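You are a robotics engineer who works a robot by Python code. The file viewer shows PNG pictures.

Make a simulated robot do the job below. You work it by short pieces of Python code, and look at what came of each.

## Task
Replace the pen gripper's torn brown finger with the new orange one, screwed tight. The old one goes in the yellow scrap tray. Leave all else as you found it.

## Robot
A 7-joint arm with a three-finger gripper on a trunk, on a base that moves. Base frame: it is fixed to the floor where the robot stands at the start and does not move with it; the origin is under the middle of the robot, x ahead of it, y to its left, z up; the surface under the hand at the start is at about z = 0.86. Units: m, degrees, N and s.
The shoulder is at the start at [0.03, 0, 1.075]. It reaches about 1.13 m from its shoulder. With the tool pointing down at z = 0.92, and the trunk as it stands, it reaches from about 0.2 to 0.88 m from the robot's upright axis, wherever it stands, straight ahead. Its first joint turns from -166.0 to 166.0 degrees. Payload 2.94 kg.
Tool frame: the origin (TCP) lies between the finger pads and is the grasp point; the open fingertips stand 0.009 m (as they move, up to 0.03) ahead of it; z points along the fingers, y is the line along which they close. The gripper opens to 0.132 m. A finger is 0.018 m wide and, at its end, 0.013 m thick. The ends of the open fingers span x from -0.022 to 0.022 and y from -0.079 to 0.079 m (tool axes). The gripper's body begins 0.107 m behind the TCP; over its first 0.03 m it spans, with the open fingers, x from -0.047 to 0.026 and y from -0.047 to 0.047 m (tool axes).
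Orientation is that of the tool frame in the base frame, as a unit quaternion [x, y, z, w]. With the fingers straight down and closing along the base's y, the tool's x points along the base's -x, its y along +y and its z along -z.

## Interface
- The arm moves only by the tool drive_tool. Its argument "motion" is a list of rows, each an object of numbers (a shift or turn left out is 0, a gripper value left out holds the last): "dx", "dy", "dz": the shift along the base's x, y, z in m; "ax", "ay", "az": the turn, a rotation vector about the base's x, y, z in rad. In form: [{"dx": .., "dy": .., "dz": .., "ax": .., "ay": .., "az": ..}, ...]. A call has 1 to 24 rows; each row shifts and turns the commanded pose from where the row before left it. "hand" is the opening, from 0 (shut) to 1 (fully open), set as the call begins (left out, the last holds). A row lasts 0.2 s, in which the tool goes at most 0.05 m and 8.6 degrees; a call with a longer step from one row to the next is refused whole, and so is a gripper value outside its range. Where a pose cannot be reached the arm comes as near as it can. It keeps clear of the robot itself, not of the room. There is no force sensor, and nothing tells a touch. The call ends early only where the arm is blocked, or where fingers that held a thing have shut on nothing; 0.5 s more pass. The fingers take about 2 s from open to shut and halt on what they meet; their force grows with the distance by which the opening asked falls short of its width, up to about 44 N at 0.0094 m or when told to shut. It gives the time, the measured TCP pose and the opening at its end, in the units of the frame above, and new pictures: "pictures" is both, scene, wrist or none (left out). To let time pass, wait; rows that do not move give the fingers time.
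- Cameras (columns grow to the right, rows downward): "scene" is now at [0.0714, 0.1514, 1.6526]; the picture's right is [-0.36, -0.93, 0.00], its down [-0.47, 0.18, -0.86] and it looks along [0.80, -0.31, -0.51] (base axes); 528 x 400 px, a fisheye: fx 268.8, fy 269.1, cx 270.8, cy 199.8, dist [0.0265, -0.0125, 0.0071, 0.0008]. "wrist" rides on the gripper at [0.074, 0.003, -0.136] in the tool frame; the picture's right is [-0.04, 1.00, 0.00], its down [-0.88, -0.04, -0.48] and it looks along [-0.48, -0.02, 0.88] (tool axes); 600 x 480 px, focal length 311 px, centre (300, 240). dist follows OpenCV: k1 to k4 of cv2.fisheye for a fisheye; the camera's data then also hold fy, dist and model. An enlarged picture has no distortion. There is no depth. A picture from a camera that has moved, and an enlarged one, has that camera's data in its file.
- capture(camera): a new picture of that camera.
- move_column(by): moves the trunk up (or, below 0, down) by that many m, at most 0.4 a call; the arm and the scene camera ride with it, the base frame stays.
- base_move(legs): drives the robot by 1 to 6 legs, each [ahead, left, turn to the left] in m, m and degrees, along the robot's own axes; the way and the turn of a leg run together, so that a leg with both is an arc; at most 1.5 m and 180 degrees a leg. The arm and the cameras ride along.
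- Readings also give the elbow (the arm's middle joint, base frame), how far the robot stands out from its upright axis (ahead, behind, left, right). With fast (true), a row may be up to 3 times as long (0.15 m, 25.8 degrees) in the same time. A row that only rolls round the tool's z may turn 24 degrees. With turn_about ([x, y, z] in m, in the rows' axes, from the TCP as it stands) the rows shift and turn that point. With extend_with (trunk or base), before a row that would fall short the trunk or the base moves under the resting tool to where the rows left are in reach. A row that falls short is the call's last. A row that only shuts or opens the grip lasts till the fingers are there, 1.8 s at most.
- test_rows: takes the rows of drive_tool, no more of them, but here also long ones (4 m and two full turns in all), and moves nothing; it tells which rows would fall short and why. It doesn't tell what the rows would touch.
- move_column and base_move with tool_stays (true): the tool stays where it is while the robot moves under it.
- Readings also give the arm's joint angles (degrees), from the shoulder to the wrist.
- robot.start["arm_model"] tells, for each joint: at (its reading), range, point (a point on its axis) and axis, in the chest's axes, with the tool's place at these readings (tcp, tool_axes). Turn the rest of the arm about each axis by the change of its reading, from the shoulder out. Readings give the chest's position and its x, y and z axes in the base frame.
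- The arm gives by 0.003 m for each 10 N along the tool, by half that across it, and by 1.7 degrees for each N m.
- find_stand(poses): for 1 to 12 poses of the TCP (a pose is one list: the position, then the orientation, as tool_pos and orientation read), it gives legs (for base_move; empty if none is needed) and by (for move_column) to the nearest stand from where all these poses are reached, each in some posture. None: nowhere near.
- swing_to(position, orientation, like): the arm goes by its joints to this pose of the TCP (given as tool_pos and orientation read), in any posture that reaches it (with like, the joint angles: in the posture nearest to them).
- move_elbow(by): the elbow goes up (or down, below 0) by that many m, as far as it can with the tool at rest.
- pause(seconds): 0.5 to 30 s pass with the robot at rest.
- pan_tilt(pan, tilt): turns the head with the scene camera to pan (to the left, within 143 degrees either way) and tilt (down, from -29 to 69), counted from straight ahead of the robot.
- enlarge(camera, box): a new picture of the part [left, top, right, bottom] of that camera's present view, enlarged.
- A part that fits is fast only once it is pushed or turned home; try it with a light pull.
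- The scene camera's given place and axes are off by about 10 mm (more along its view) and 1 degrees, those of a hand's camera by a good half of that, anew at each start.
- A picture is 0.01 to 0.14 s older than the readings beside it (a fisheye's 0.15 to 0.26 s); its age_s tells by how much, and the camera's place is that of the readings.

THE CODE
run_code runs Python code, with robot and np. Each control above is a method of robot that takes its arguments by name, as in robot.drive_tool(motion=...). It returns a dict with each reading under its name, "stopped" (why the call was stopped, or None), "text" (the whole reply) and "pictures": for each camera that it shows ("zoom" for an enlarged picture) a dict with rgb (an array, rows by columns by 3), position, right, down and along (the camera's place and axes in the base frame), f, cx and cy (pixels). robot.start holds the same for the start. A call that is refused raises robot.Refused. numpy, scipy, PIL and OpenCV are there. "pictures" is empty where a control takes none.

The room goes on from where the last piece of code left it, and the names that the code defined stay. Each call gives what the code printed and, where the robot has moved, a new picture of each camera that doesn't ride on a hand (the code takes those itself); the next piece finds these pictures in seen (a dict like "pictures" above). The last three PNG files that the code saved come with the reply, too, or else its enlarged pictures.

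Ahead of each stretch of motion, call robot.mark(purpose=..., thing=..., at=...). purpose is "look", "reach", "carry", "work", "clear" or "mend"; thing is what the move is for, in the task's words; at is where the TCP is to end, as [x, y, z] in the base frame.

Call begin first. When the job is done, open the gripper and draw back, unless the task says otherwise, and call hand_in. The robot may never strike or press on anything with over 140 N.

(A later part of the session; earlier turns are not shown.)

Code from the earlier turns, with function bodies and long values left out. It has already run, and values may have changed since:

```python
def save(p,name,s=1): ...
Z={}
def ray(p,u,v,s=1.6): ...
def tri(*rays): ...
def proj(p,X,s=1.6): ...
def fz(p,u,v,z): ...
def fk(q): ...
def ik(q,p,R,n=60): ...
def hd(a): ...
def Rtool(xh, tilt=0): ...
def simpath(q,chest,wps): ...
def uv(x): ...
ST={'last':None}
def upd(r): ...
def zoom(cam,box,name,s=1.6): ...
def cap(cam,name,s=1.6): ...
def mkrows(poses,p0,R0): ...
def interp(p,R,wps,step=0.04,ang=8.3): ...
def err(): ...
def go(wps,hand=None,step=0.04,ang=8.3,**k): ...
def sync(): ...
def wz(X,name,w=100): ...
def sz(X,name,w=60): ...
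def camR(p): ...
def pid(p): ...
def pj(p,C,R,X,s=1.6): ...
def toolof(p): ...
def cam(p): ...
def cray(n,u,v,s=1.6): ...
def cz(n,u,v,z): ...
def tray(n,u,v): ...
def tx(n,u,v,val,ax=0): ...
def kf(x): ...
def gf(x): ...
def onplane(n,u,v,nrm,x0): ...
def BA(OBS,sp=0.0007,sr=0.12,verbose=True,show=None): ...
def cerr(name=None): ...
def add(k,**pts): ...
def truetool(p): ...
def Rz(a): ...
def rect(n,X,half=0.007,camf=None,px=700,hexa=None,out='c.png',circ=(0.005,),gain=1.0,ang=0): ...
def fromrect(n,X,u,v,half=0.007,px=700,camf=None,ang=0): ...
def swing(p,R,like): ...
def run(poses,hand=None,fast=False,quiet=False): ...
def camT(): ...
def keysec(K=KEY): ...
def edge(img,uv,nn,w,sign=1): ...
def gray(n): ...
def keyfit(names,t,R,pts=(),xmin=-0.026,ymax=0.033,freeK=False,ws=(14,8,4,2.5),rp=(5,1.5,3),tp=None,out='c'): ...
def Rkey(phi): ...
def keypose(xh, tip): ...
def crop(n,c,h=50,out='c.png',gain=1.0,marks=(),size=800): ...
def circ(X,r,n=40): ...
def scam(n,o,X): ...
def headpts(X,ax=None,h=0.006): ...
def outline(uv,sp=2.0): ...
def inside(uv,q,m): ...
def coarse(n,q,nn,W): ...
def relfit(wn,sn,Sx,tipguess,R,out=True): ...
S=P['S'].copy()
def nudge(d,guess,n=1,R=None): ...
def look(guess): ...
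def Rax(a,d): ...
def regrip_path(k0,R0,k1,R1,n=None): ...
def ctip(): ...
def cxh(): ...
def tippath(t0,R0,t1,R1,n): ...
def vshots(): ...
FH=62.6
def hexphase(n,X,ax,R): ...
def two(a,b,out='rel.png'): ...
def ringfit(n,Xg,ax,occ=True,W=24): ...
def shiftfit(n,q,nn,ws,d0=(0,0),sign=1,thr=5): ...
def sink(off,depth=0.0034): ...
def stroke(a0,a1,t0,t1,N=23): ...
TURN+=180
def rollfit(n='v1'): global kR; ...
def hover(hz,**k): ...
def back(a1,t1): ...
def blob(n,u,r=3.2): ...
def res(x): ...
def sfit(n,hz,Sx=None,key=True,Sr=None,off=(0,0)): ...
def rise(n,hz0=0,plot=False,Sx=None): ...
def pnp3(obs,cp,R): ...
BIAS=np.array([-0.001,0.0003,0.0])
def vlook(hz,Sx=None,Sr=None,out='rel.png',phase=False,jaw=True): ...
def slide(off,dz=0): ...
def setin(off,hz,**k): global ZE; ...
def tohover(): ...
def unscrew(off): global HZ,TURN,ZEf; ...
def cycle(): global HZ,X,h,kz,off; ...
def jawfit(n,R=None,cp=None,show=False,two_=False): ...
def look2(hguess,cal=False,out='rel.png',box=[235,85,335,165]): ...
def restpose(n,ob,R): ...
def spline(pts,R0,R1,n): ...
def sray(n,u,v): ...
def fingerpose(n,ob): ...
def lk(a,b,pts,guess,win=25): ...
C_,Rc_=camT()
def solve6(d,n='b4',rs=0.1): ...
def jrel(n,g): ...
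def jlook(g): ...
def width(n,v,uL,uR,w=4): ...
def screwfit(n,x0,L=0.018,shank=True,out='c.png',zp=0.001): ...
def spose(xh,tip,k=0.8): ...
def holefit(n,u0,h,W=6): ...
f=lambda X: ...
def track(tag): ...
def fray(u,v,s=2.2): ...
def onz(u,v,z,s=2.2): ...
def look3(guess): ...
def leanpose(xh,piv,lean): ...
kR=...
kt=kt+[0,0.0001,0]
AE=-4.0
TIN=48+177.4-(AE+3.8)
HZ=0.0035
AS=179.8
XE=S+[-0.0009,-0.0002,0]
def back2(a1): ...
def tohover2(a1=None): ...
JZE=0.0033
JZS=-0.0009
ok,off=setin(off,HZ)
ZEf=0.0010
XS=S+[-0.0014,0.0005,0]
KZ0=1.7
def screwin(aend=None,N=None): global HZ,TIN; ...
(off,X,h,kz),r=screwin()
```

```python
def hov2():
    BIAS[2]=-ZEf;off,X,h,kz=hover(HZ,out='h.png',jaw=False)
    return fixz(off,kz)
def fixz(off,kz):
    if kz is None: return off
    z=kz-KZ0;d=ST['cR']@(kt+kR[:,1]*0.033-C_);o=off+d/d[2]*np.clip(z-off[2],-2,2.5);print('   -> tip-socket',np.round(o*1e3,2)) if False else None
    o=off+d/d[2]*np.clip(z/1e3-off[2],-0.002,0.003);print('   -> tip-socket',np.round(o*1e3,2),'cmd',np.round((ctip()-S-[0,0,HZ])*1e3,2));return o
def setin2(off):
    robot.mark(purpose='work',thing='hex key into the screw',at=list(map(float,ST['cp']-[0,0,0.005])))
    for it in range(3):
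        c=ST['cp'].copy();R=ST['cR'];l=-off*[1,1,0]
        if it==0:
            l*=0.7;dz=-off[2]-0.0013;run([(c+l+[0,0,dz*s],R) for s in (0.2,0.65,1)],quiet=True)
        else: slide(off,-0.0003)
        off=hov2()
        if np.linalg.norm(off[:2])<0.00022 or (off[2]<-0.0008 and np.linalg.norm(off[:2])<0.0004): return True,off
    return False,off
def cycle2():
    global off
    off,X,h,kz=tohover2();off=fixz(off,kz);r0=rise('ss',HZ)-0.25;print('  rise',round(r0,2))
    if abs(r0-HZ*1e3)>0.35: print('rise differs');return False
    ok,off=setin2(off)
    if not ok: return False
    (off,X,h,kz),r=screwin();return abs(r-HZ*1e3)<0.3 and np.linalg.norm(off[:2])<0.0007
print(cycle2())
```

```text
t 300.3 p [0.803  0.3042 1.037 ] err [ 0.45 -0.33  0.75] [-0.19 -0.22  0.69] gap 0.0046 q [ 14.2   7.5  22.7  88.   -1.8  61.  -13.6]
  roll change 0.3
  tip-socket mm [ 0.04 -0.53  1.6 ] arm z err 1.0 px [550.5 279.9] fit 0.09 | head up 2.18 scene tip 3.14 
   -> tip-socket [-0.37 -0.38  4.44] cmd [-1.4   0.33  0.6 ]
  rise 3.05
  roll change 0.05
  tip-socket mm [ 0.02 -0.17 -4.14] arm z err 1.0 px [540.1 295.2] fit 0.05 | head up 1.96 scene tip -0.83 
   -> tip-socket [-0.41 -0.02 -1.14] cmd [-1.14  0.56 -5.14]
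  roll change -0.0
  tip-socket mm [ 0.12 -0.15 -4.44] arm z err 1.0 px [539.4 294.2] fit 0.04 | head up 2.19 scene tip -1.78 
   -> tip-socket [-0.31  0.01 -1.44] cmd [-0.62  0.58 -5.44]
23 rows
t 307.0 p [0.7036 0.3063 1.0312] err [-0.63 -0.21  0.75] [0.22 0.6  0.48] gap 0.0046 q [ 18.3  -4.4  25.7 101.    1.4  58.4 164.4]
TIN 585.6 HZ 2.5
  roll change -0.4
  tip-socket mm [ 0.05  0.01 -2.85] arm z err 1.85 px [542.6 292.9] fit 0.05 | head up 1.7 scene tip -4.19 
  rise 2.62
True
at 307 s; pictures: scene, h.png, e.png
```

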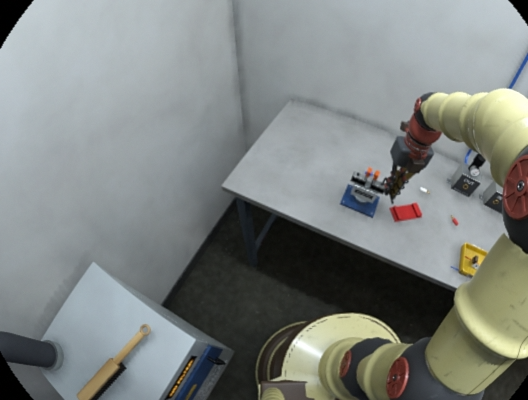

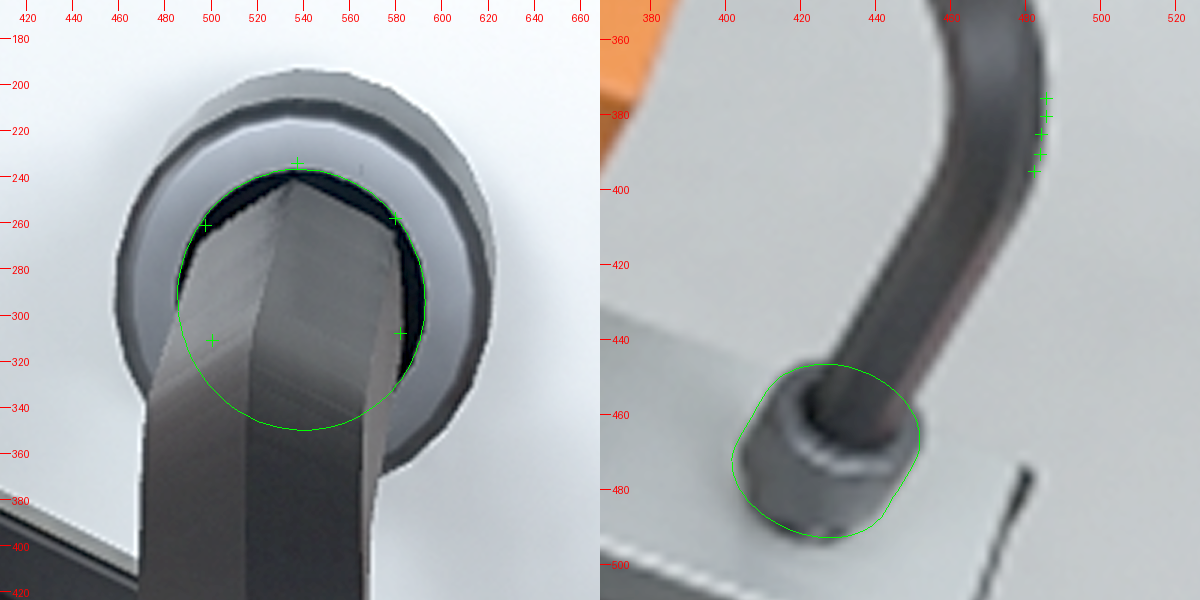

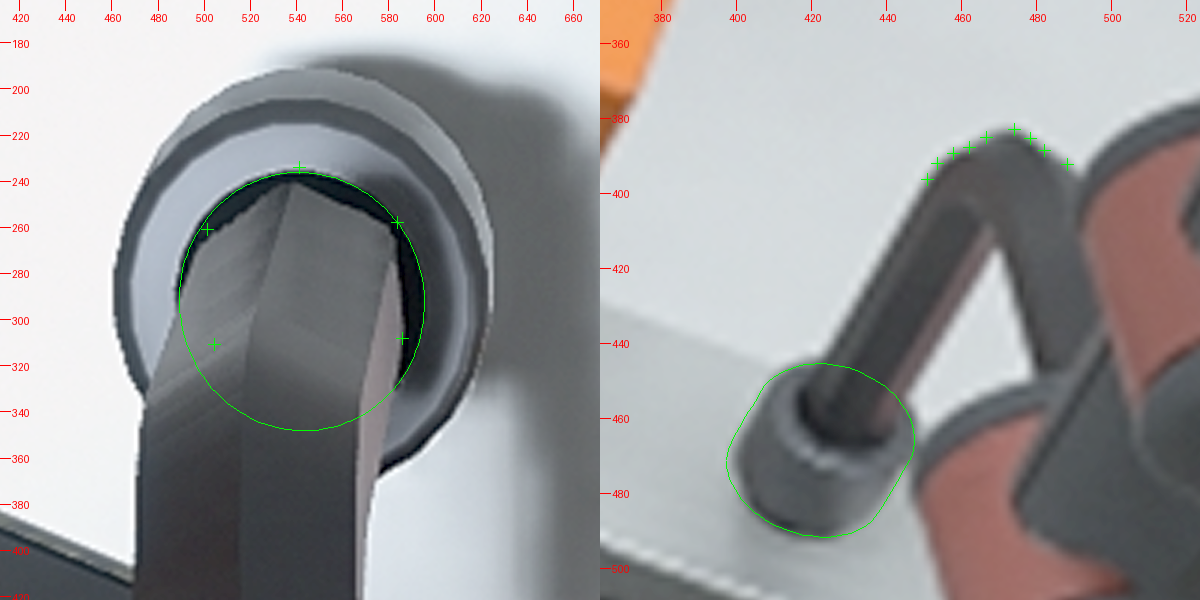

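```python
def fixz(off,kz):
    if kz is None: return off
    z=kz-HZ*1e3-KZ0;d=ST['cR']@(kt+kR[:,1]*0.033-C_)
    o=off+d/d[2]*np.clip(z/1e3-off[2],-0.002,0.003);print('   -> tip-socket',np.round(o*1e3,2),'cmd',np.round((ctip()-S-[0,0,HZ])*1e3,2));return o
print(cycle2())
```

```text
t 312.8 p [0.803  0.3056 1.0368] err [0.45 1.05 1.06] [ 0.2  -0.22  0.58] gap 0.0046 q [ 14.3   7.4  22.9  87.7  -1.4  61.2 -13.8]
  roll change 0.3
  tip-socket mm [0.25 0.07 1.6 ] arm z err 1.0 px [541.  276.6] fit 0.11 | head up 1.91 scene tip 2.04 
   -> tip-socket [0.44 0.   0.34] cmd [-1.4   0.33  0.6 ]
  rise 2.55
  roll change 0.1
  tip-socket mm [-0.13  0.17 -0.04] arm z err 1.0 px [537.7 287.3] fit 0.13 | head up 1.76 scene tip 2.9 
   -> tip-socket [-0.3   0.23  1.2 ] cmd [-1.71  0.27 -1.04]
  roll change 0.05
  tip-socket mm [ 0.07  0.09 -0.34] arm z err 1.0 px [538.  284.7] fit 0.18 | head up 1.76 scene tip 2.88 
   -> tip-socket [-0.15  0.18  1.18] cmd [-1.32 -0.06 -1.34]
  roll change -0.0
  tip-socket mm [ 0.83 -0.12 -0.64] arm z err 1.0 px [540.6 272.1] fit 0.11 | head up 1.76 scene tip 5.52 
   -> tip-socket [0.39 0.04 2.36] cmd [-1.1  -0.31 -1.64]
False
at 316 s; pictures: scene, h.png
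```

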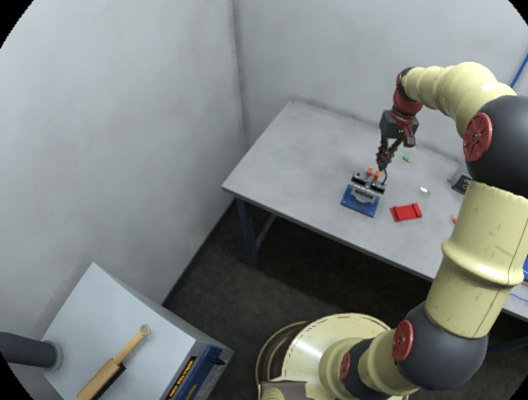

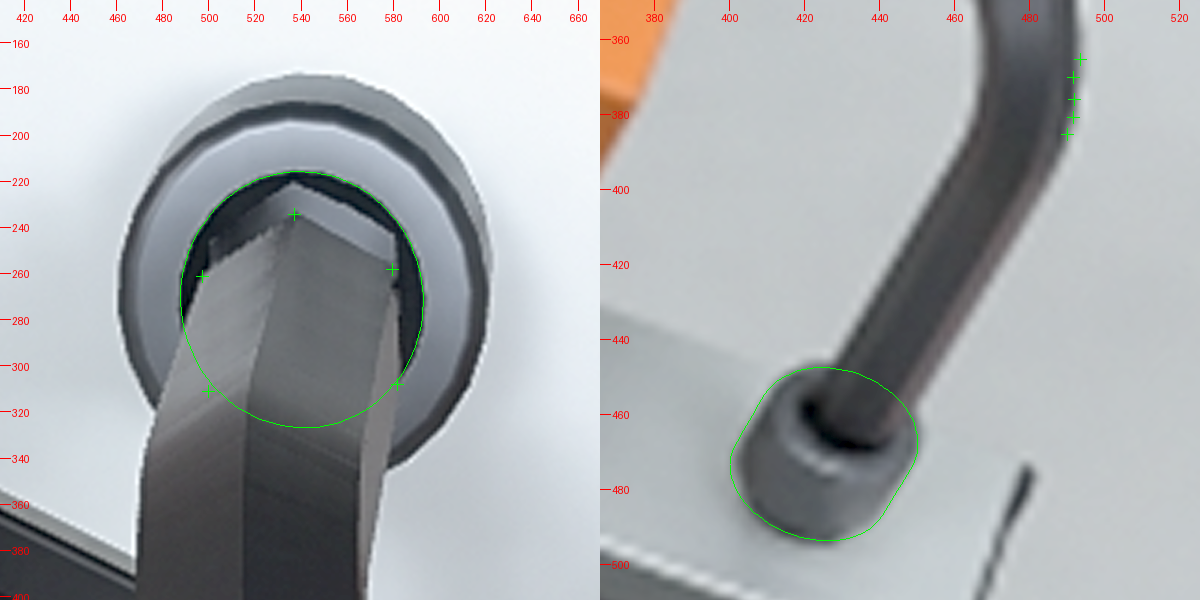

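```python
print(err());cerr('v1')
def jawfit2(n):
    R=ST['cR'];cp=ST['cp'];ex,ey=hd(FH),hd(FH+90);Wp=[];Wn=[]
    def line(a,b,nrm,m):
        for u in np.linspace(0,1,m): v=np.array(a)*(1-u)+np.array(b)*u;Wp.append(S+(ex*v[0]+ey*v[1]+[0,0,v[2]])/1e3);Wn.append(ex*nrm[0]+ey*nrm[1])
    for s in (1,-1): line((-10,s*9.7,-6),(18,s*9.7,-6),(0,-s),30)
    line((-11.75,-8,-6),(-11.75,8,-6),(1,0),20)
    return pj(Z[n],cp+R@C_,R@Rc_,np.array(Wp)+[-0.0013,0,0])
print(jawfit('v1'));crop('v1',(540,384),380,'c.png',1.6,list(jawfit2('v1')),size=900);save(Z['ss'],'ss.png',1.6)
```

```text
(array([0.55, 1.6 , 2.2 ]), array([ 0.2 , -0.23,  0.46]))
cam-derived err [1.26 2.12 1.71] [ 0.16 -0.16  0.38]
(array([0.0019, 0.001 , 0.0003, 0.0008]), np.float64(0.009767004673373313))
at 316 s; pictures: c.png, ss.png
```

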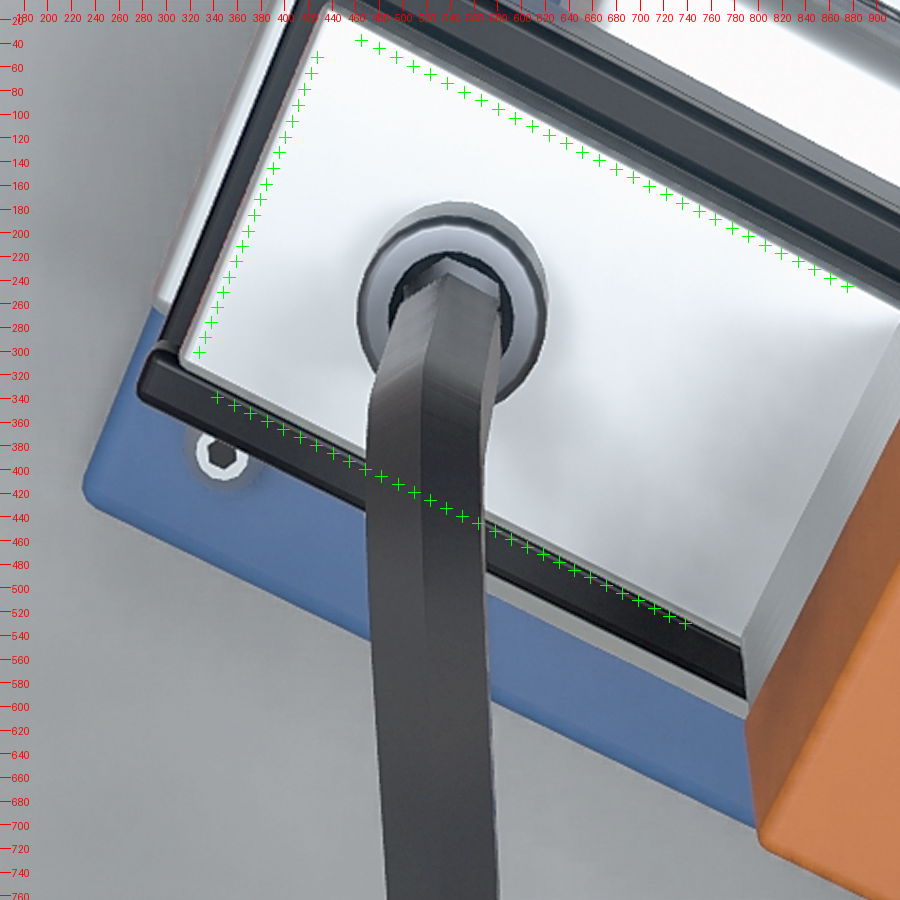

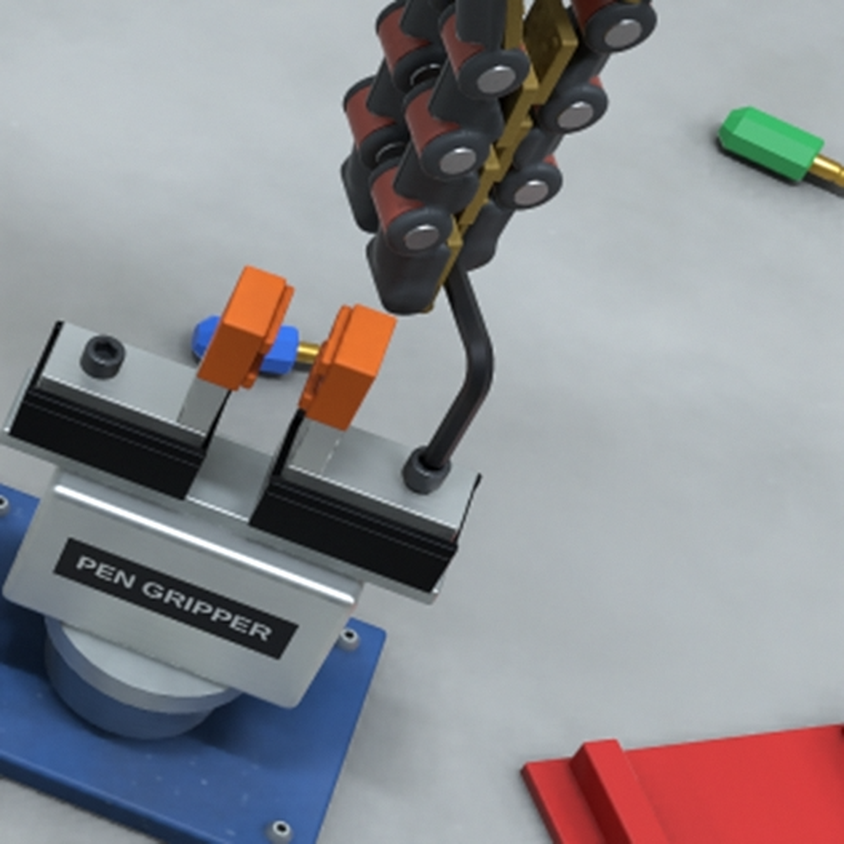

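```python
def zerr():
    c=robot.capture(camera='wrist')['pictures']['wrist'];t,R=toolof(c);tipT=kt+kR[:,1]*0.033
    return ((t+R@tipT)[2]+(ST['p']+ST['R']@tipT)[2])/2-ctip()[2]+0.00035
def hov2():
    BIAS[2]=-zerr();off,X,h,kz=hover(HZ,out='h.png',jaw=False);return off
def tohover2(a1=None):
    a1=AS if a1 is None else a1;path=back2(a1)
    robot.mark(purpose='carry',thing='hex key, set anew in the screw',at=list(map(float,path[-1][0]-[0,0,0.005])))
    print(len(path),'rows');run(path);return hov2()
def setin2(off):
    global ZEf
    ZEf=0.5*ZEf+0.5*-BIAS[2]
    robot.mark(purpose='work',thing='hex key into the screw',at=list(map(float,ST['cp']-[0,0,0.005])))
    for it in range(3):
        c=ST['cp'].copy();R=ST['cR'];l=-off*[1,1,0]
        if it==0:
            l*=0.75;dz=-off[2]-0.0020;run([(c+l+[0,0,dz*s],R) for s in (0.15,0.6,1)],quiet=True)
        else: slide(off,-0.0002)
        off=hov2()
        if (off[2]<-0.0008 and np.linalg.norm(off[:2])<0.0004): return True,off
    return False,off
def cycle2(hov=True):
    global off
    off=tohover2() if hov else hov2();r0=rise('ss',HZ)-0.25;print('  rise',round(r0,2))
    if abs(r0-HZ*1e3)>0.35: print('rise differs');return False
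    ok,off=setin2(off)
    if not ok: return False
    (off,X,h,kz),r=screwin();return abs(r-HZ*1e3)<0.3 and np.linalg.norm(off[:2])<0.0007
print(cycle2(False))
```

```text
roll change -0.0
  tip-socket mm [ 0.67 -0.06  0.5 ] arm z err 2.14 px [540.6 272.1] fit 0.11 | head up 1.72 scene tip 5.52 
  rise 2.55
  roll change 0.05
  tip-socket mm [ 0.23 -0.16 -2.86] arm z err 1.28 px [539.6 288.3] fit 0.1 | head up 1.99 scene tip 0.15 
24 rows
t 322.1 p [0.7038 0.3066 1.0317] err [-0.44  0.06  2.32] [0.19 0.37 0.48] gap 0.0046 q [ 18.3  -4.6  26.1 100.9   1.4  58.3 164.4]
TIN 765.6 HZ 2.0
  roll change 0.15
  tip-socket mm [-0.03  0.04 -2.77] arm z err 2.5 px [536.8 291.6] fit 0.21 | head up 1.41 scene tip -4.0 
  rise 2.12
True
at 322 s; pictures: scene, h.png, e.png
```

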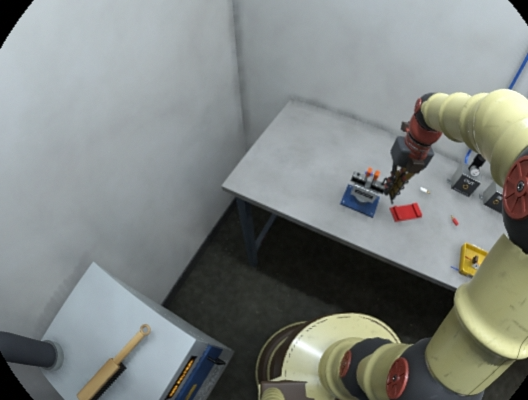

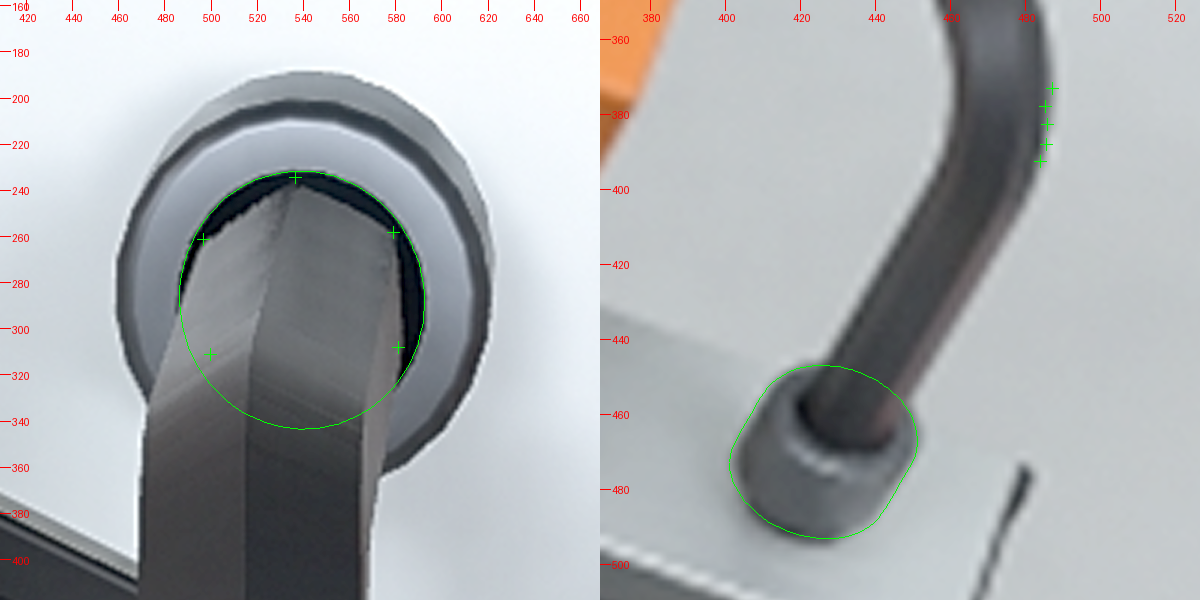

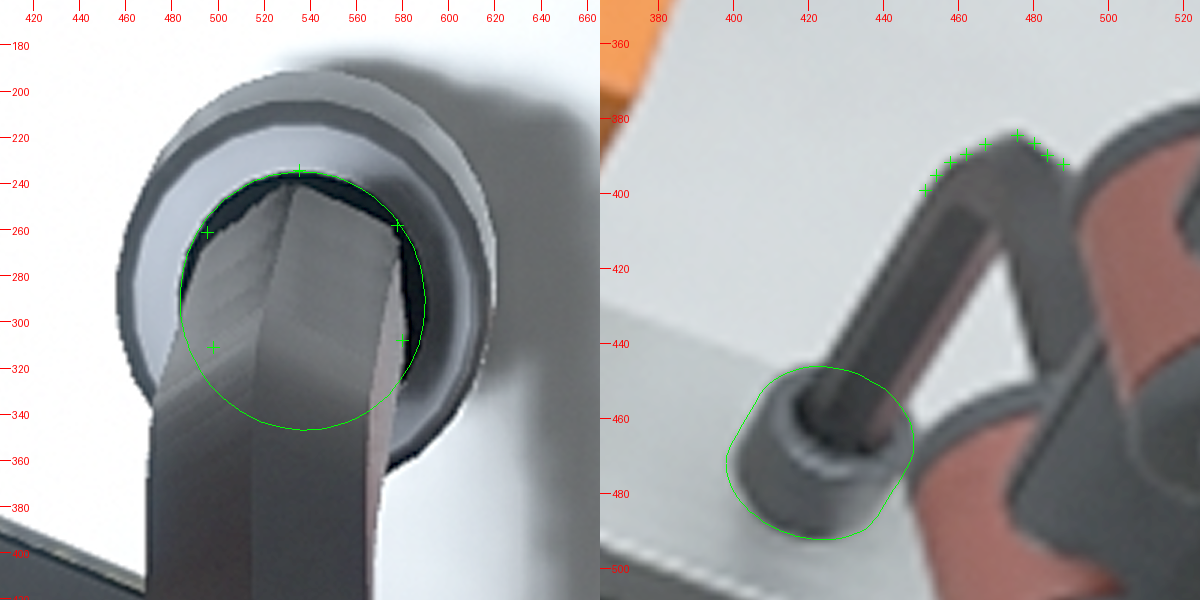

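```python
XS=S+[-0.0015,0.0004,0]
for i in range(2):
    ok=cycle2();print(ok)
    if not ok: break
```

```text
25 rows
t 327.8 p [0.8044 0.3046 1.0356] err [1.95 0.34 0.92] [ 0.24 -0.23  0.46] gap 0.0046 q [ 14.5   7.5  23.2  87.3  -0.7  61.5 -14.5]
  roll change 0.05
  tip-socket mm [1.04 0.66 1.5 ] arm z err 1.47 px [526.6 263.7] fit 0.12 | head up 1.52 scene tip 4.85 
  rise 2.0
  roll change 0.1
  tip-socket mm [-0.52  0.28 -0.72] arm z err 2.75 px [532.  296.2] fit 0.11 | head up 1.58 scene tip 1.19 
  roll change -0.05
  tip-socket mm [-0.11 -0.32 -0.94] arm z err 2.73 px [541.8 289.1] fit 0.09 | head up 1.51 scene tip 1.14 
24 rows
t 334.8 p [0.7029 0.3065 1.0317] err [-1.34 -0.11  2.77] [-0.25  0.15  0.37] gap 0.0046 q [ 17.9  -5.   26.4 101.    0.7  57.9 165.4]
TIN 945.6 HZ 1.5
  roll change -0.65
  tip-socket mm [-0.11  0.01 -2.74] arm z err 2.48 px [541.7 289.9] fit 0.18 | head up 1.21 scene tip -3.62 
  rise 1.62
True
25 rows
t 340.7 p [0.8022 0.3052 1.0368] err [-0.25  0.78  2.57] [-0.01  0.01  0.57] gap 0.0046 q [ 14.1   7.3  23.3  87.3  -1.6  61.6 -13.8]
  roll change 0.15
  tip-socket mm [-0.46  0.3   3.69] arm z err 3.61 px [539.8 283.7] fit 0.11 | head up 1.22 scene tip 6.58 
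  rise 1.5
  roll change 0.15
  tip-socket mm [ 0.18 -0.05 -2.79] arm z err 2.82 px [538.9 288.9] fit 0.11 | head up 1.29 scene tip 0.14 
23 rows
t 346.6 p [0.705  0.3068 1.0287] err [0.77 0.29 1.32] [-0.03  0.15  0.59] gap 0.0046 q [ 18.3  -5.   26.6 100.9   1.4  57.7 164.3]
TIN 1125.6 HZ 1.0
  roll change -0.2
  tip-socket mm [-0.09  0.07 -3.49] arm z err 2.78 px [541.  292.1] fit 0.18 | head up 0.84 scene tip -4.22 
  rise 1.02
True
at 347 s; pictures: scene, h.png, e.png
```

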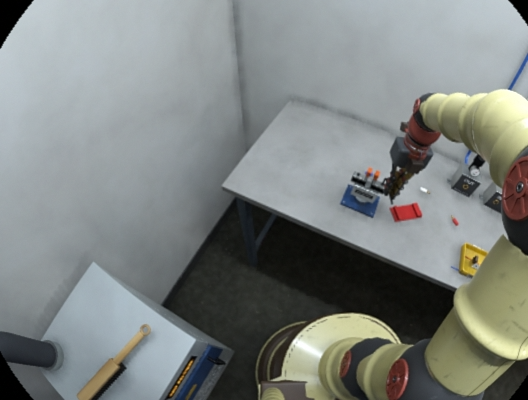

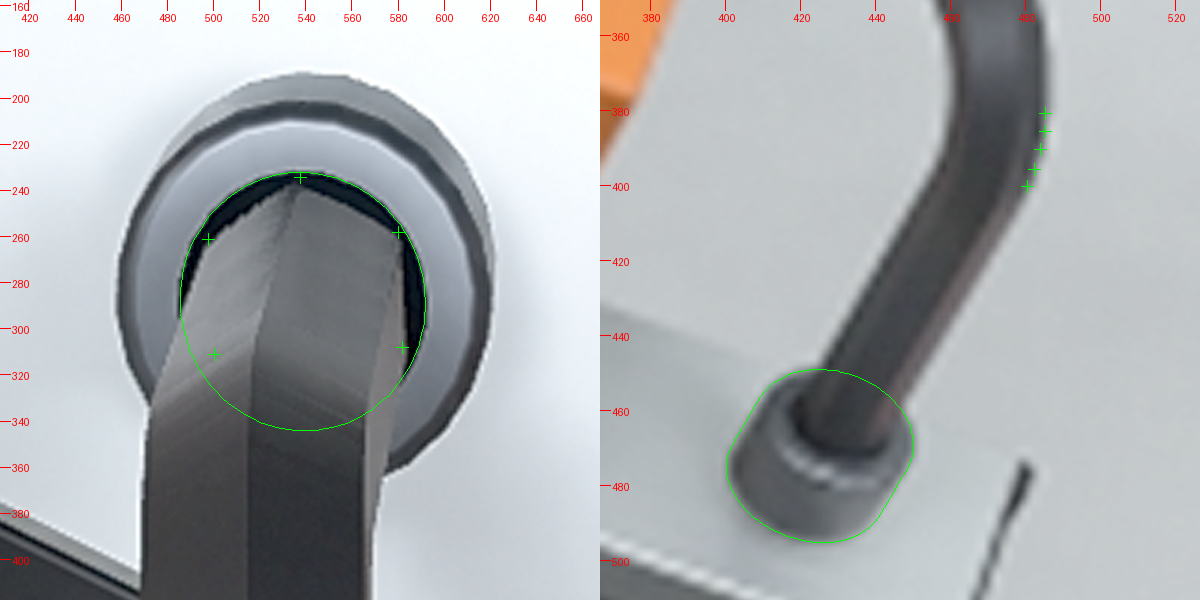

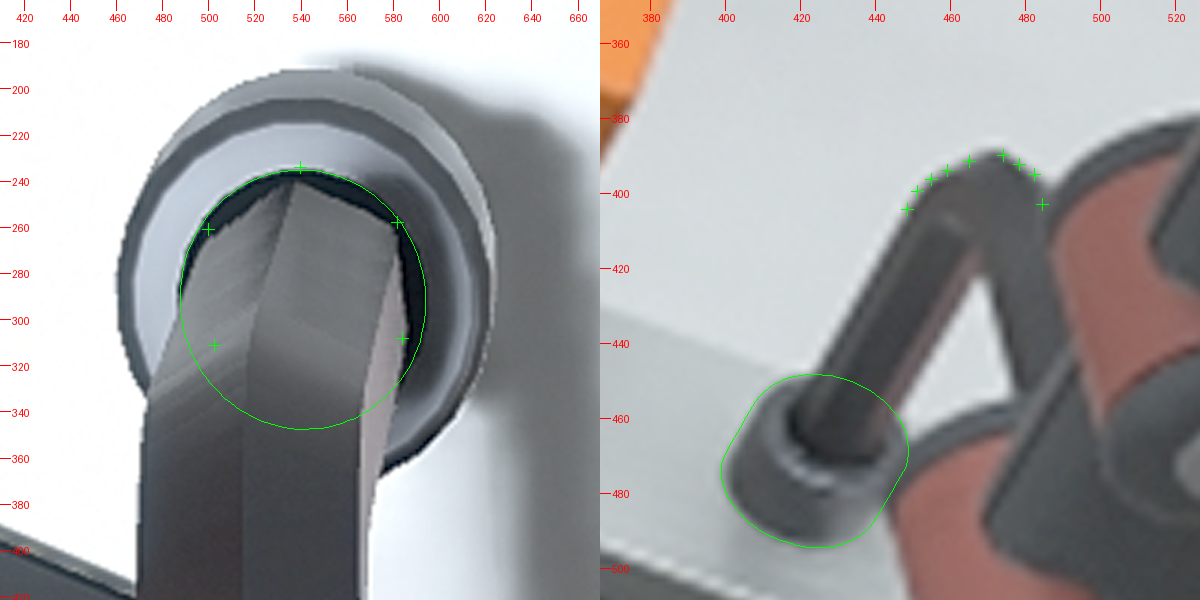

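```python
ok=cycle2();print(ok,TURN)
if ok:
    off=tohover2();print('rise',rise('ss',HZ)-0.25);ok,off=setin2(off);print(ok)
```

```text
25 rows
t 352.5 p [0.8029 0.3052 1.0345] err [0.45 0.81 1.82] [ 0.   -0.11  0.8 ] gap 0.0046 q [ 14.1   7.2  23.6  87.4  -1.5  61.2 -13.8]
  roll change 0.15
  tip-socket mm [0.11 0.6  1.6 ] arm z err 2.57 px [532.  279.3] fit 0.13 | head up 0.84 scene tip 3.28 
  rise 0.9
  roll change 0.05
  tip-socket mm [-0.22 -0.13 -1.51] arm z err 3.06 px [541.6 292.5] fit 0.09 | head up 0.84 scene tip 2.49 
24 rows
t 358.8 p [0.7041 0.3061 1.0295] err [-0.13 -0.41  2.62] [0.21 0.37 0.71] gap 0.0046 q [ 18.3  -4.9  26.8 100.9   1.4  57.6 164.4]
TIN 1305.6 HZ 0.5
  roll change -0.4
  tip-socket mm [-0.11  0.06 -2.03] arm z err 4.23 px [543.6 288. ] fit 0.21 | head up 0.07 scene tip -2.93 
  rise 0.32
True 1645.0
25 rows
t 364.8 p [0.8021 0.3047 1.0338] err [-0.35  0.25  1.62] [-0.14  0.24  0.8 ] gap 0.0046 q [ 14.1   7.4  23.8  87.5  -1.9  60.9 -13.7]
  roll change 0.15
  tip-socket mm [-1.07 -0.6   1.61] arm z err 2.58 px [554.5 298.7] fit 0.07 | head up 0.17 scene tip 1.29 
rise 0.30000000000000004
  roll change 0.05
  tip-socket mm [ 0.47  0.52 -0.48] arm z err 4.1 px [532.8 278.3] fit 0.15 | head up 0.19 scene tip -1.34 
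  roll change 0.1
  tip-socket mm [-0.29  0.36 -0.63] arm z err 4.15 px [535.1 291.7] fit 0.11 | head up 0.19 scene tip -2.24 
  roll change -0.0
  tip-socket mm [ 0.51 -0.57 -0.78] arm z err 4.2 px [549.5 277.7] fit 0.12 | head up 0.17 scene tip -1.03 
False
at 367 s; pictures: scene, e.png, h.png
```

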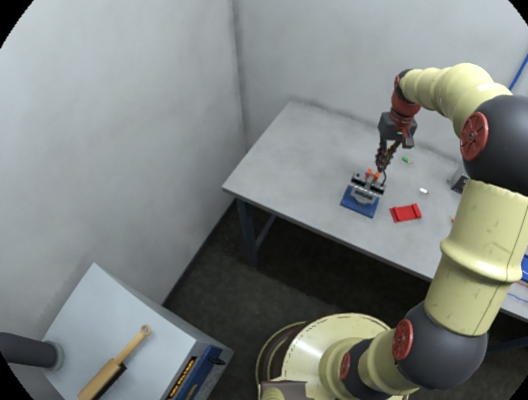

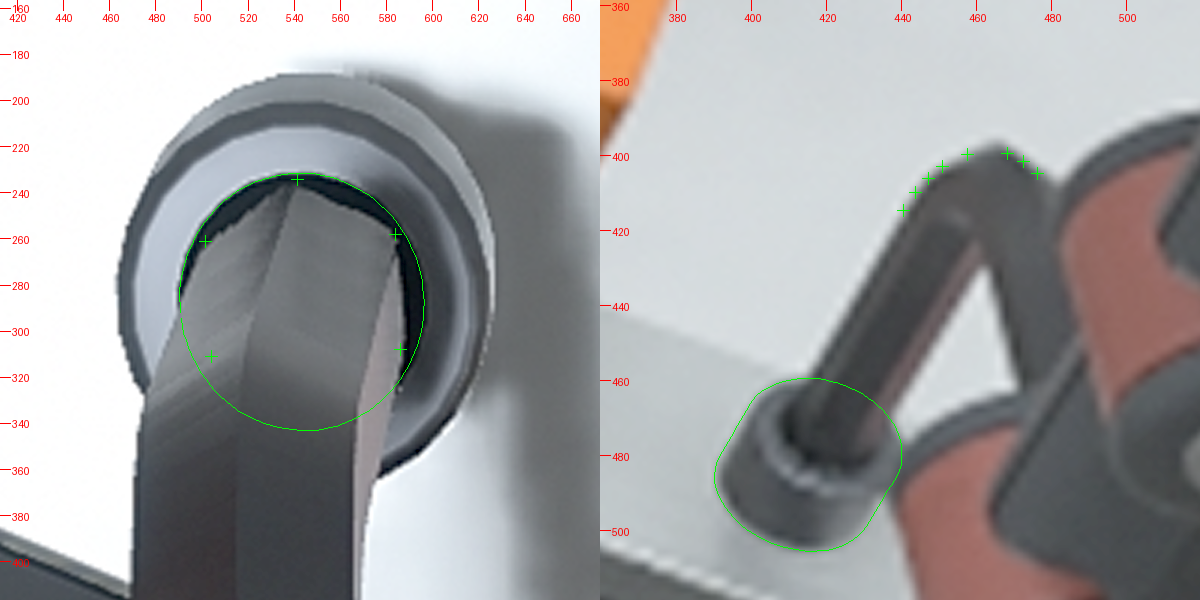

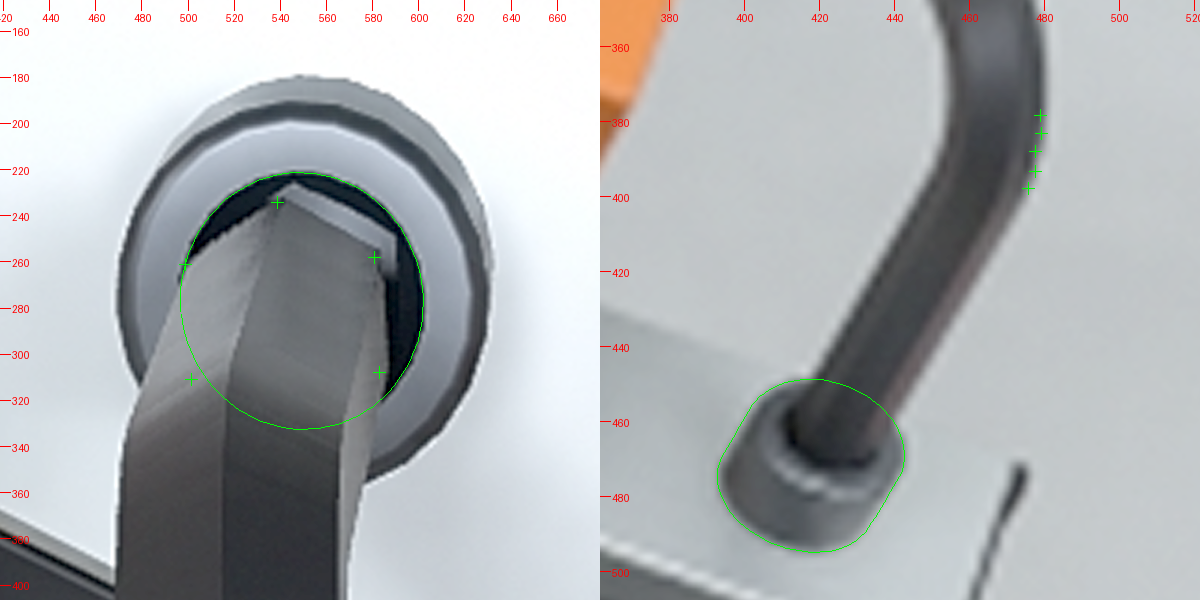

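```python
c=ST['cp'].copy();R=ST['cR'];l=np.array([-0.00042,0.00055,0])
run([(c+l*0.6-[0,0,0.0004],R),(c+l-[0,0,0.0009],R),(c+l-[0,0,0.0015],R)],quiet=True);off=hov2();print(err())
```

```text
roll change 0.3
  tip-socket mm [ 0.19 -0.2  -3.16] arm z err 3.32 px [539.1 289.7] fit 0.12 | head up 0.19 scene tip -3.11 
(array([ 0.96, -0.41,  2.43]), array([-0.14,  0.01,  0.57]))
at 368 s; pictures: scene, h.png
```

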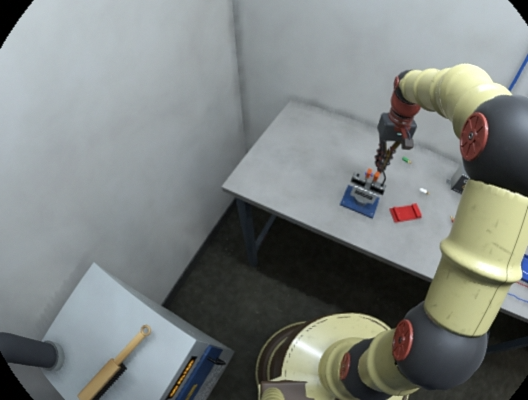

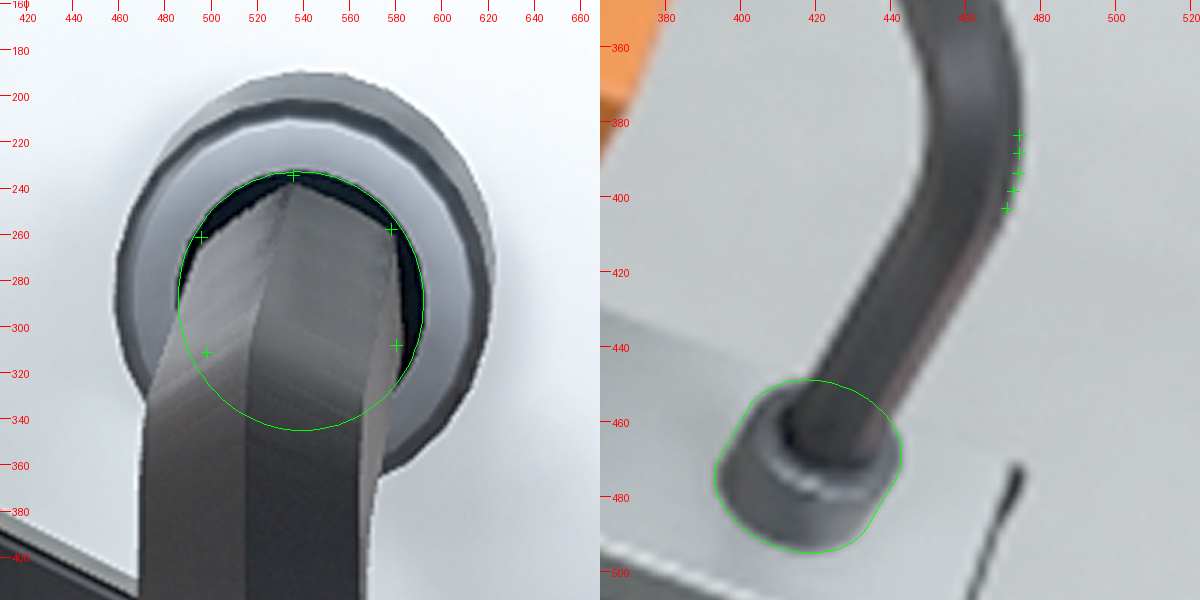

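```python
HZ=0.00037;ZEf=0.0036
def load(tag=None):
    zoom('wrist',[220,175,370,295],'v2');BIAS[2]=-zerr();o=hover(max(HZ,0),out='e.png',jaw=False)
    e1=width('v1',[700,705,710],482,578,8);e2=width('v2',[690,695,700],465,511,8);cerr('v1')
    print('  xh',round(cxh(),1),'arm edges',np.round(e1,1),np.round(e2,1),'gap',ST['gap'],'rise',round(rise('ss',max(HZ,0))-0.25,2));save(Z['v1'],'v1.png',1.6)
    if tag: Z['v1'+tag]=Z['v1'];Z['v2'+tag]=Z['v2']
load('a')
t=ctip();zs=S[2]+HZ-0.0037-ZEf;t0=np.r_[XS[:2],zs];t1=np.r_[(XS[:2]+XE[:2])/2+[-0.0003,-0.0003],zs-0.0003]
N=12;s=np.r_[np.ones(N-1),0.6].cumsum();s/=s[-1]
path=[keypose(177,t0)]+[keypose(177+(80-177)*u,t0+(t1-t0)*u) for u in s]
robot.mark(purpose='work',thing='screw of the new finger, tightened with the hex key',at=list(map(float,keypose(35,t1)[0])))
run(path);HZ=0.0001;TIN+=179.8-80-3.8;print(TIN);load('b')
```

```text
roll change -0.0
  tip-socket mm [ 0.18 -0.2  -3.03] arm z err 3.32 px [539.2 289.5] fit 0.12 | head up 0.16 scene tip -2.98 
cam-derived err [0.6  1.17 3.52] [-0.11 -0.03  0.69]
  xh 179.8 arm edges [482.4 578.2] [464.2 511.4] gap 0.0046 rise 0.32
t 371.4 p [0.7456 0.2563 1.0286] err [0.84 1.58 3.18] [ 0.41 -0.04  0.71] gap 0.0046 q [21.8  3.  25.4 92.5  0.3 60.  77.4]
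1401.6
  roll change -0.9
  tip-socket mm [-0.12 -0.21 -3.51] arm z err 3.81 px [546.1 289.8] fit 0.11 | head up 0.04 scene tip -4.41 
cam-derived err [ 1.54 -1.24  3.05] [ 0.4  -0.02  0.91]
  xh 80.0 arm edges [482.7 577.1] [463.7 511.4] gap 0.0046 rise 0.1
at 371 s; pictures: scene, v2.png, e.png, v1.png
```

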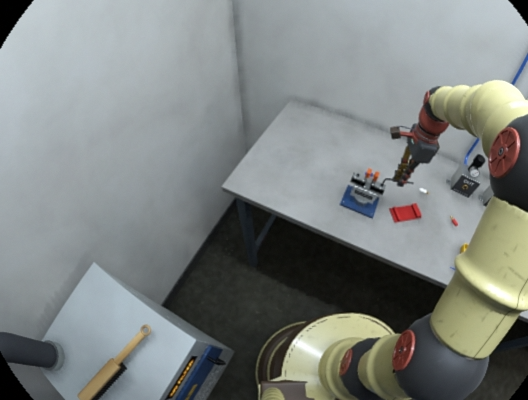

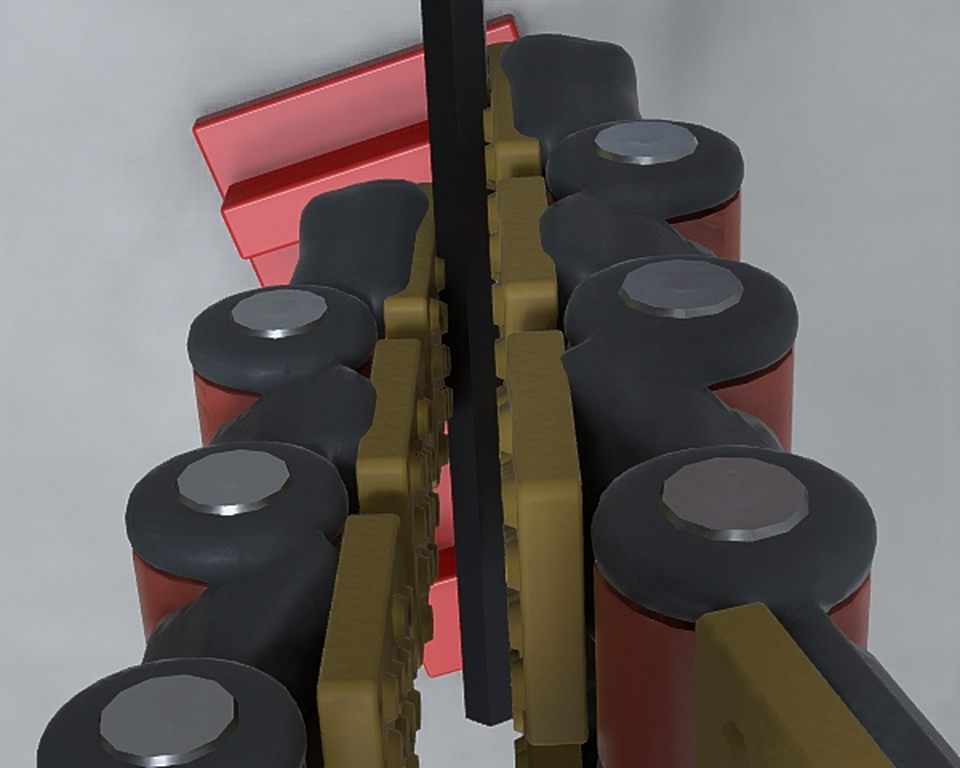

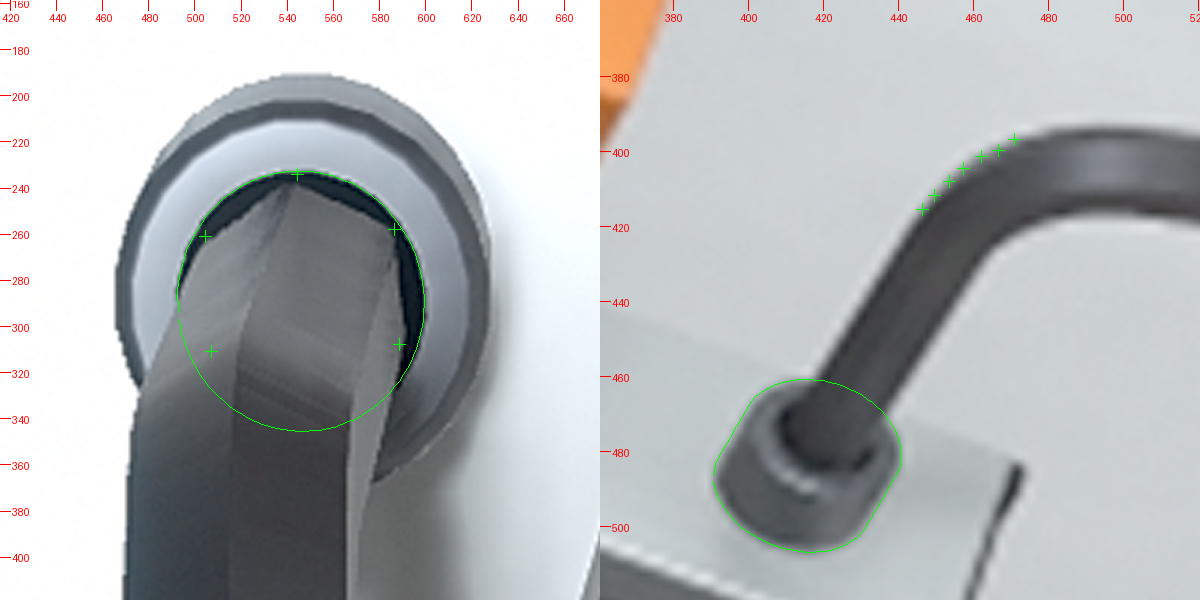

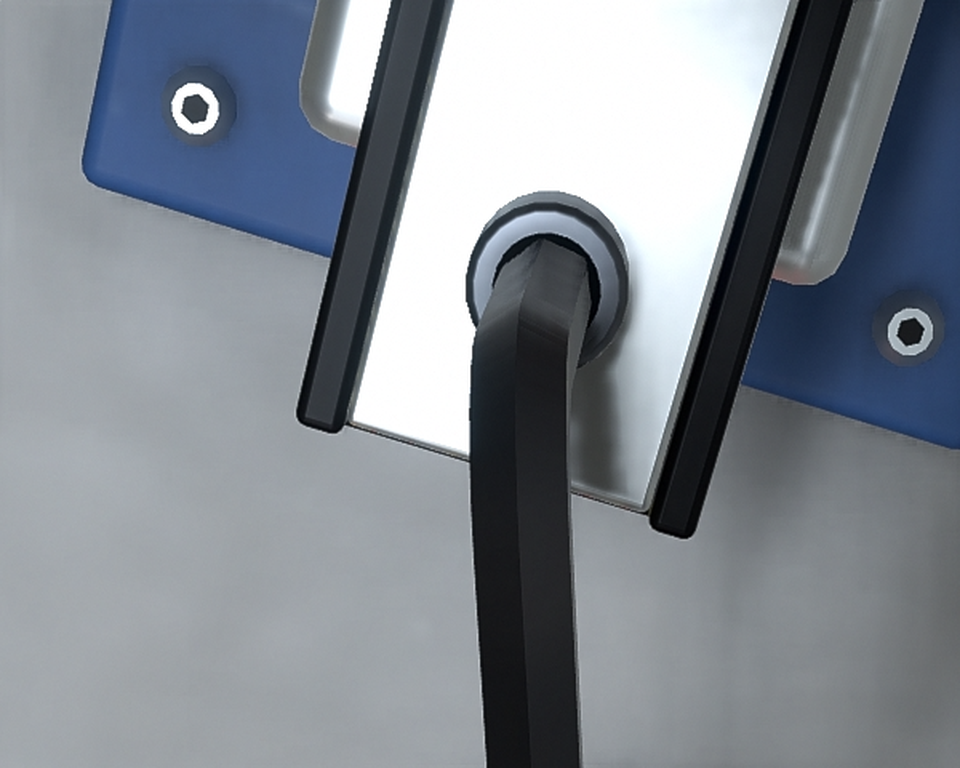

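```python
TF=ctip().copy();TF[2]-=0.0002
def turnto(a,n=None):
    a0=cxh();n=n or int(np.ceil(abs(a-a0)/7.5));t=ctip()
    run([keypose(a0+(a-a0)*(i+1)/n,t+(TF-t)*(i+1)/n) for i in range(n)])
def resist():
    e1=width('v1',[700,705,710],482,578,10);e2=width('v2',[690,695,700],465,511,10)
    return err()[1][2]>1.4 or abs(e2.mean()-487.7)>3 or abs(e1.mean()-530)>3
for a in (58,44,32,20,8):
    turnto(a);HZ=0;load('c')
    if resist(): break
```

```text
t 372.4 p [0.729  0.2623 1.0289] err [1.17 1.18 3.68] [0.07 0.04 0.52] gap 0.0046 q [21.9  1.1 25.8 94.7  0.5 60.1 99.3]
  roll change 0.5
  tip-socket mm [-0.17 -0.07 -3.21] arm z err 4.22 px [541.1 290.4] fit 0.13 | head up 0.01 scene tip -4.07 
cam-derived err [ 0.37 -0.55  3.94] [ 0.05 -0.08  0.6 ]
  xh 58.0 arm edges [482.4 577.6] [463.9 511.6] gap 0.0046 rise 0.05
t 373.2 p [0.7181 0.2691 1.0283] err [-0.16  0.4   3.08] [0.33 0.06 0.57] gap 0.0046 q [ 21.8  -0.7  26.2  96.5   1.   59.3 113.1]
  roll change 0.5
  tip-socket mm [-0.16 -0.02 -3.27] arm z err 4.15 px [536.6 291.2] fit 0.11 | head up -0.08 scene tip -4.04 
cam-derived err [ 0.91 -2.11  4.21] [0.34 0.1  0.66]
  xh 44.0 arm edges [482.9 577.5] [464.  511.4] gap 0.0046 rise 0.05
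t 373.9 p [0.7122 0.2772 1.0286] err [0.46 0.3  3.38] [ 0.08 -0.    1.05] gap 0.0046 q [ 21.   -2.5  26.6  98.4   0.7  58.  125.6]
  roll change 0.35
  tip-socket mm [-0.19  0.03 -3.42] arm z err 4.01 px [534.2 291.4] fit 0.15 | head up -0.0 scene tip -3.69 
cam-derived err [ 0.87 -1.91  3.83] [ 0.06 -0.06  1.14]
  xh 32.0 arm edges [482.5 577.9] [464.8 511.4] gap 0.0046 rise 0.05
t 374.8 p [0.7082 0.2861 1.0292] err [ 1.09 -0.16  3.97] [-0.14  0.46  0.89] gap 0.0046 q [ 19.9  -3.5  26.7  99.4   0.2  57.8 139. ]
  roll change 0.6
  tip-socket mm [-0.21  0.11 -3.75] arm z err 3.67 px [529.3 292.1] fit 0.13 | head up -0.01 scene tip -3.75 
cam-derived err [ 1.52 -1.85  3.4 ] [-0.08  0.37  1.17]
  xh 20.0 arm edges [481.4 576.5] [465.4 511.7] gap 0.0046 rise 0.0
at 375 s; pictures: scene, v2.png, e.png, v1.png
```

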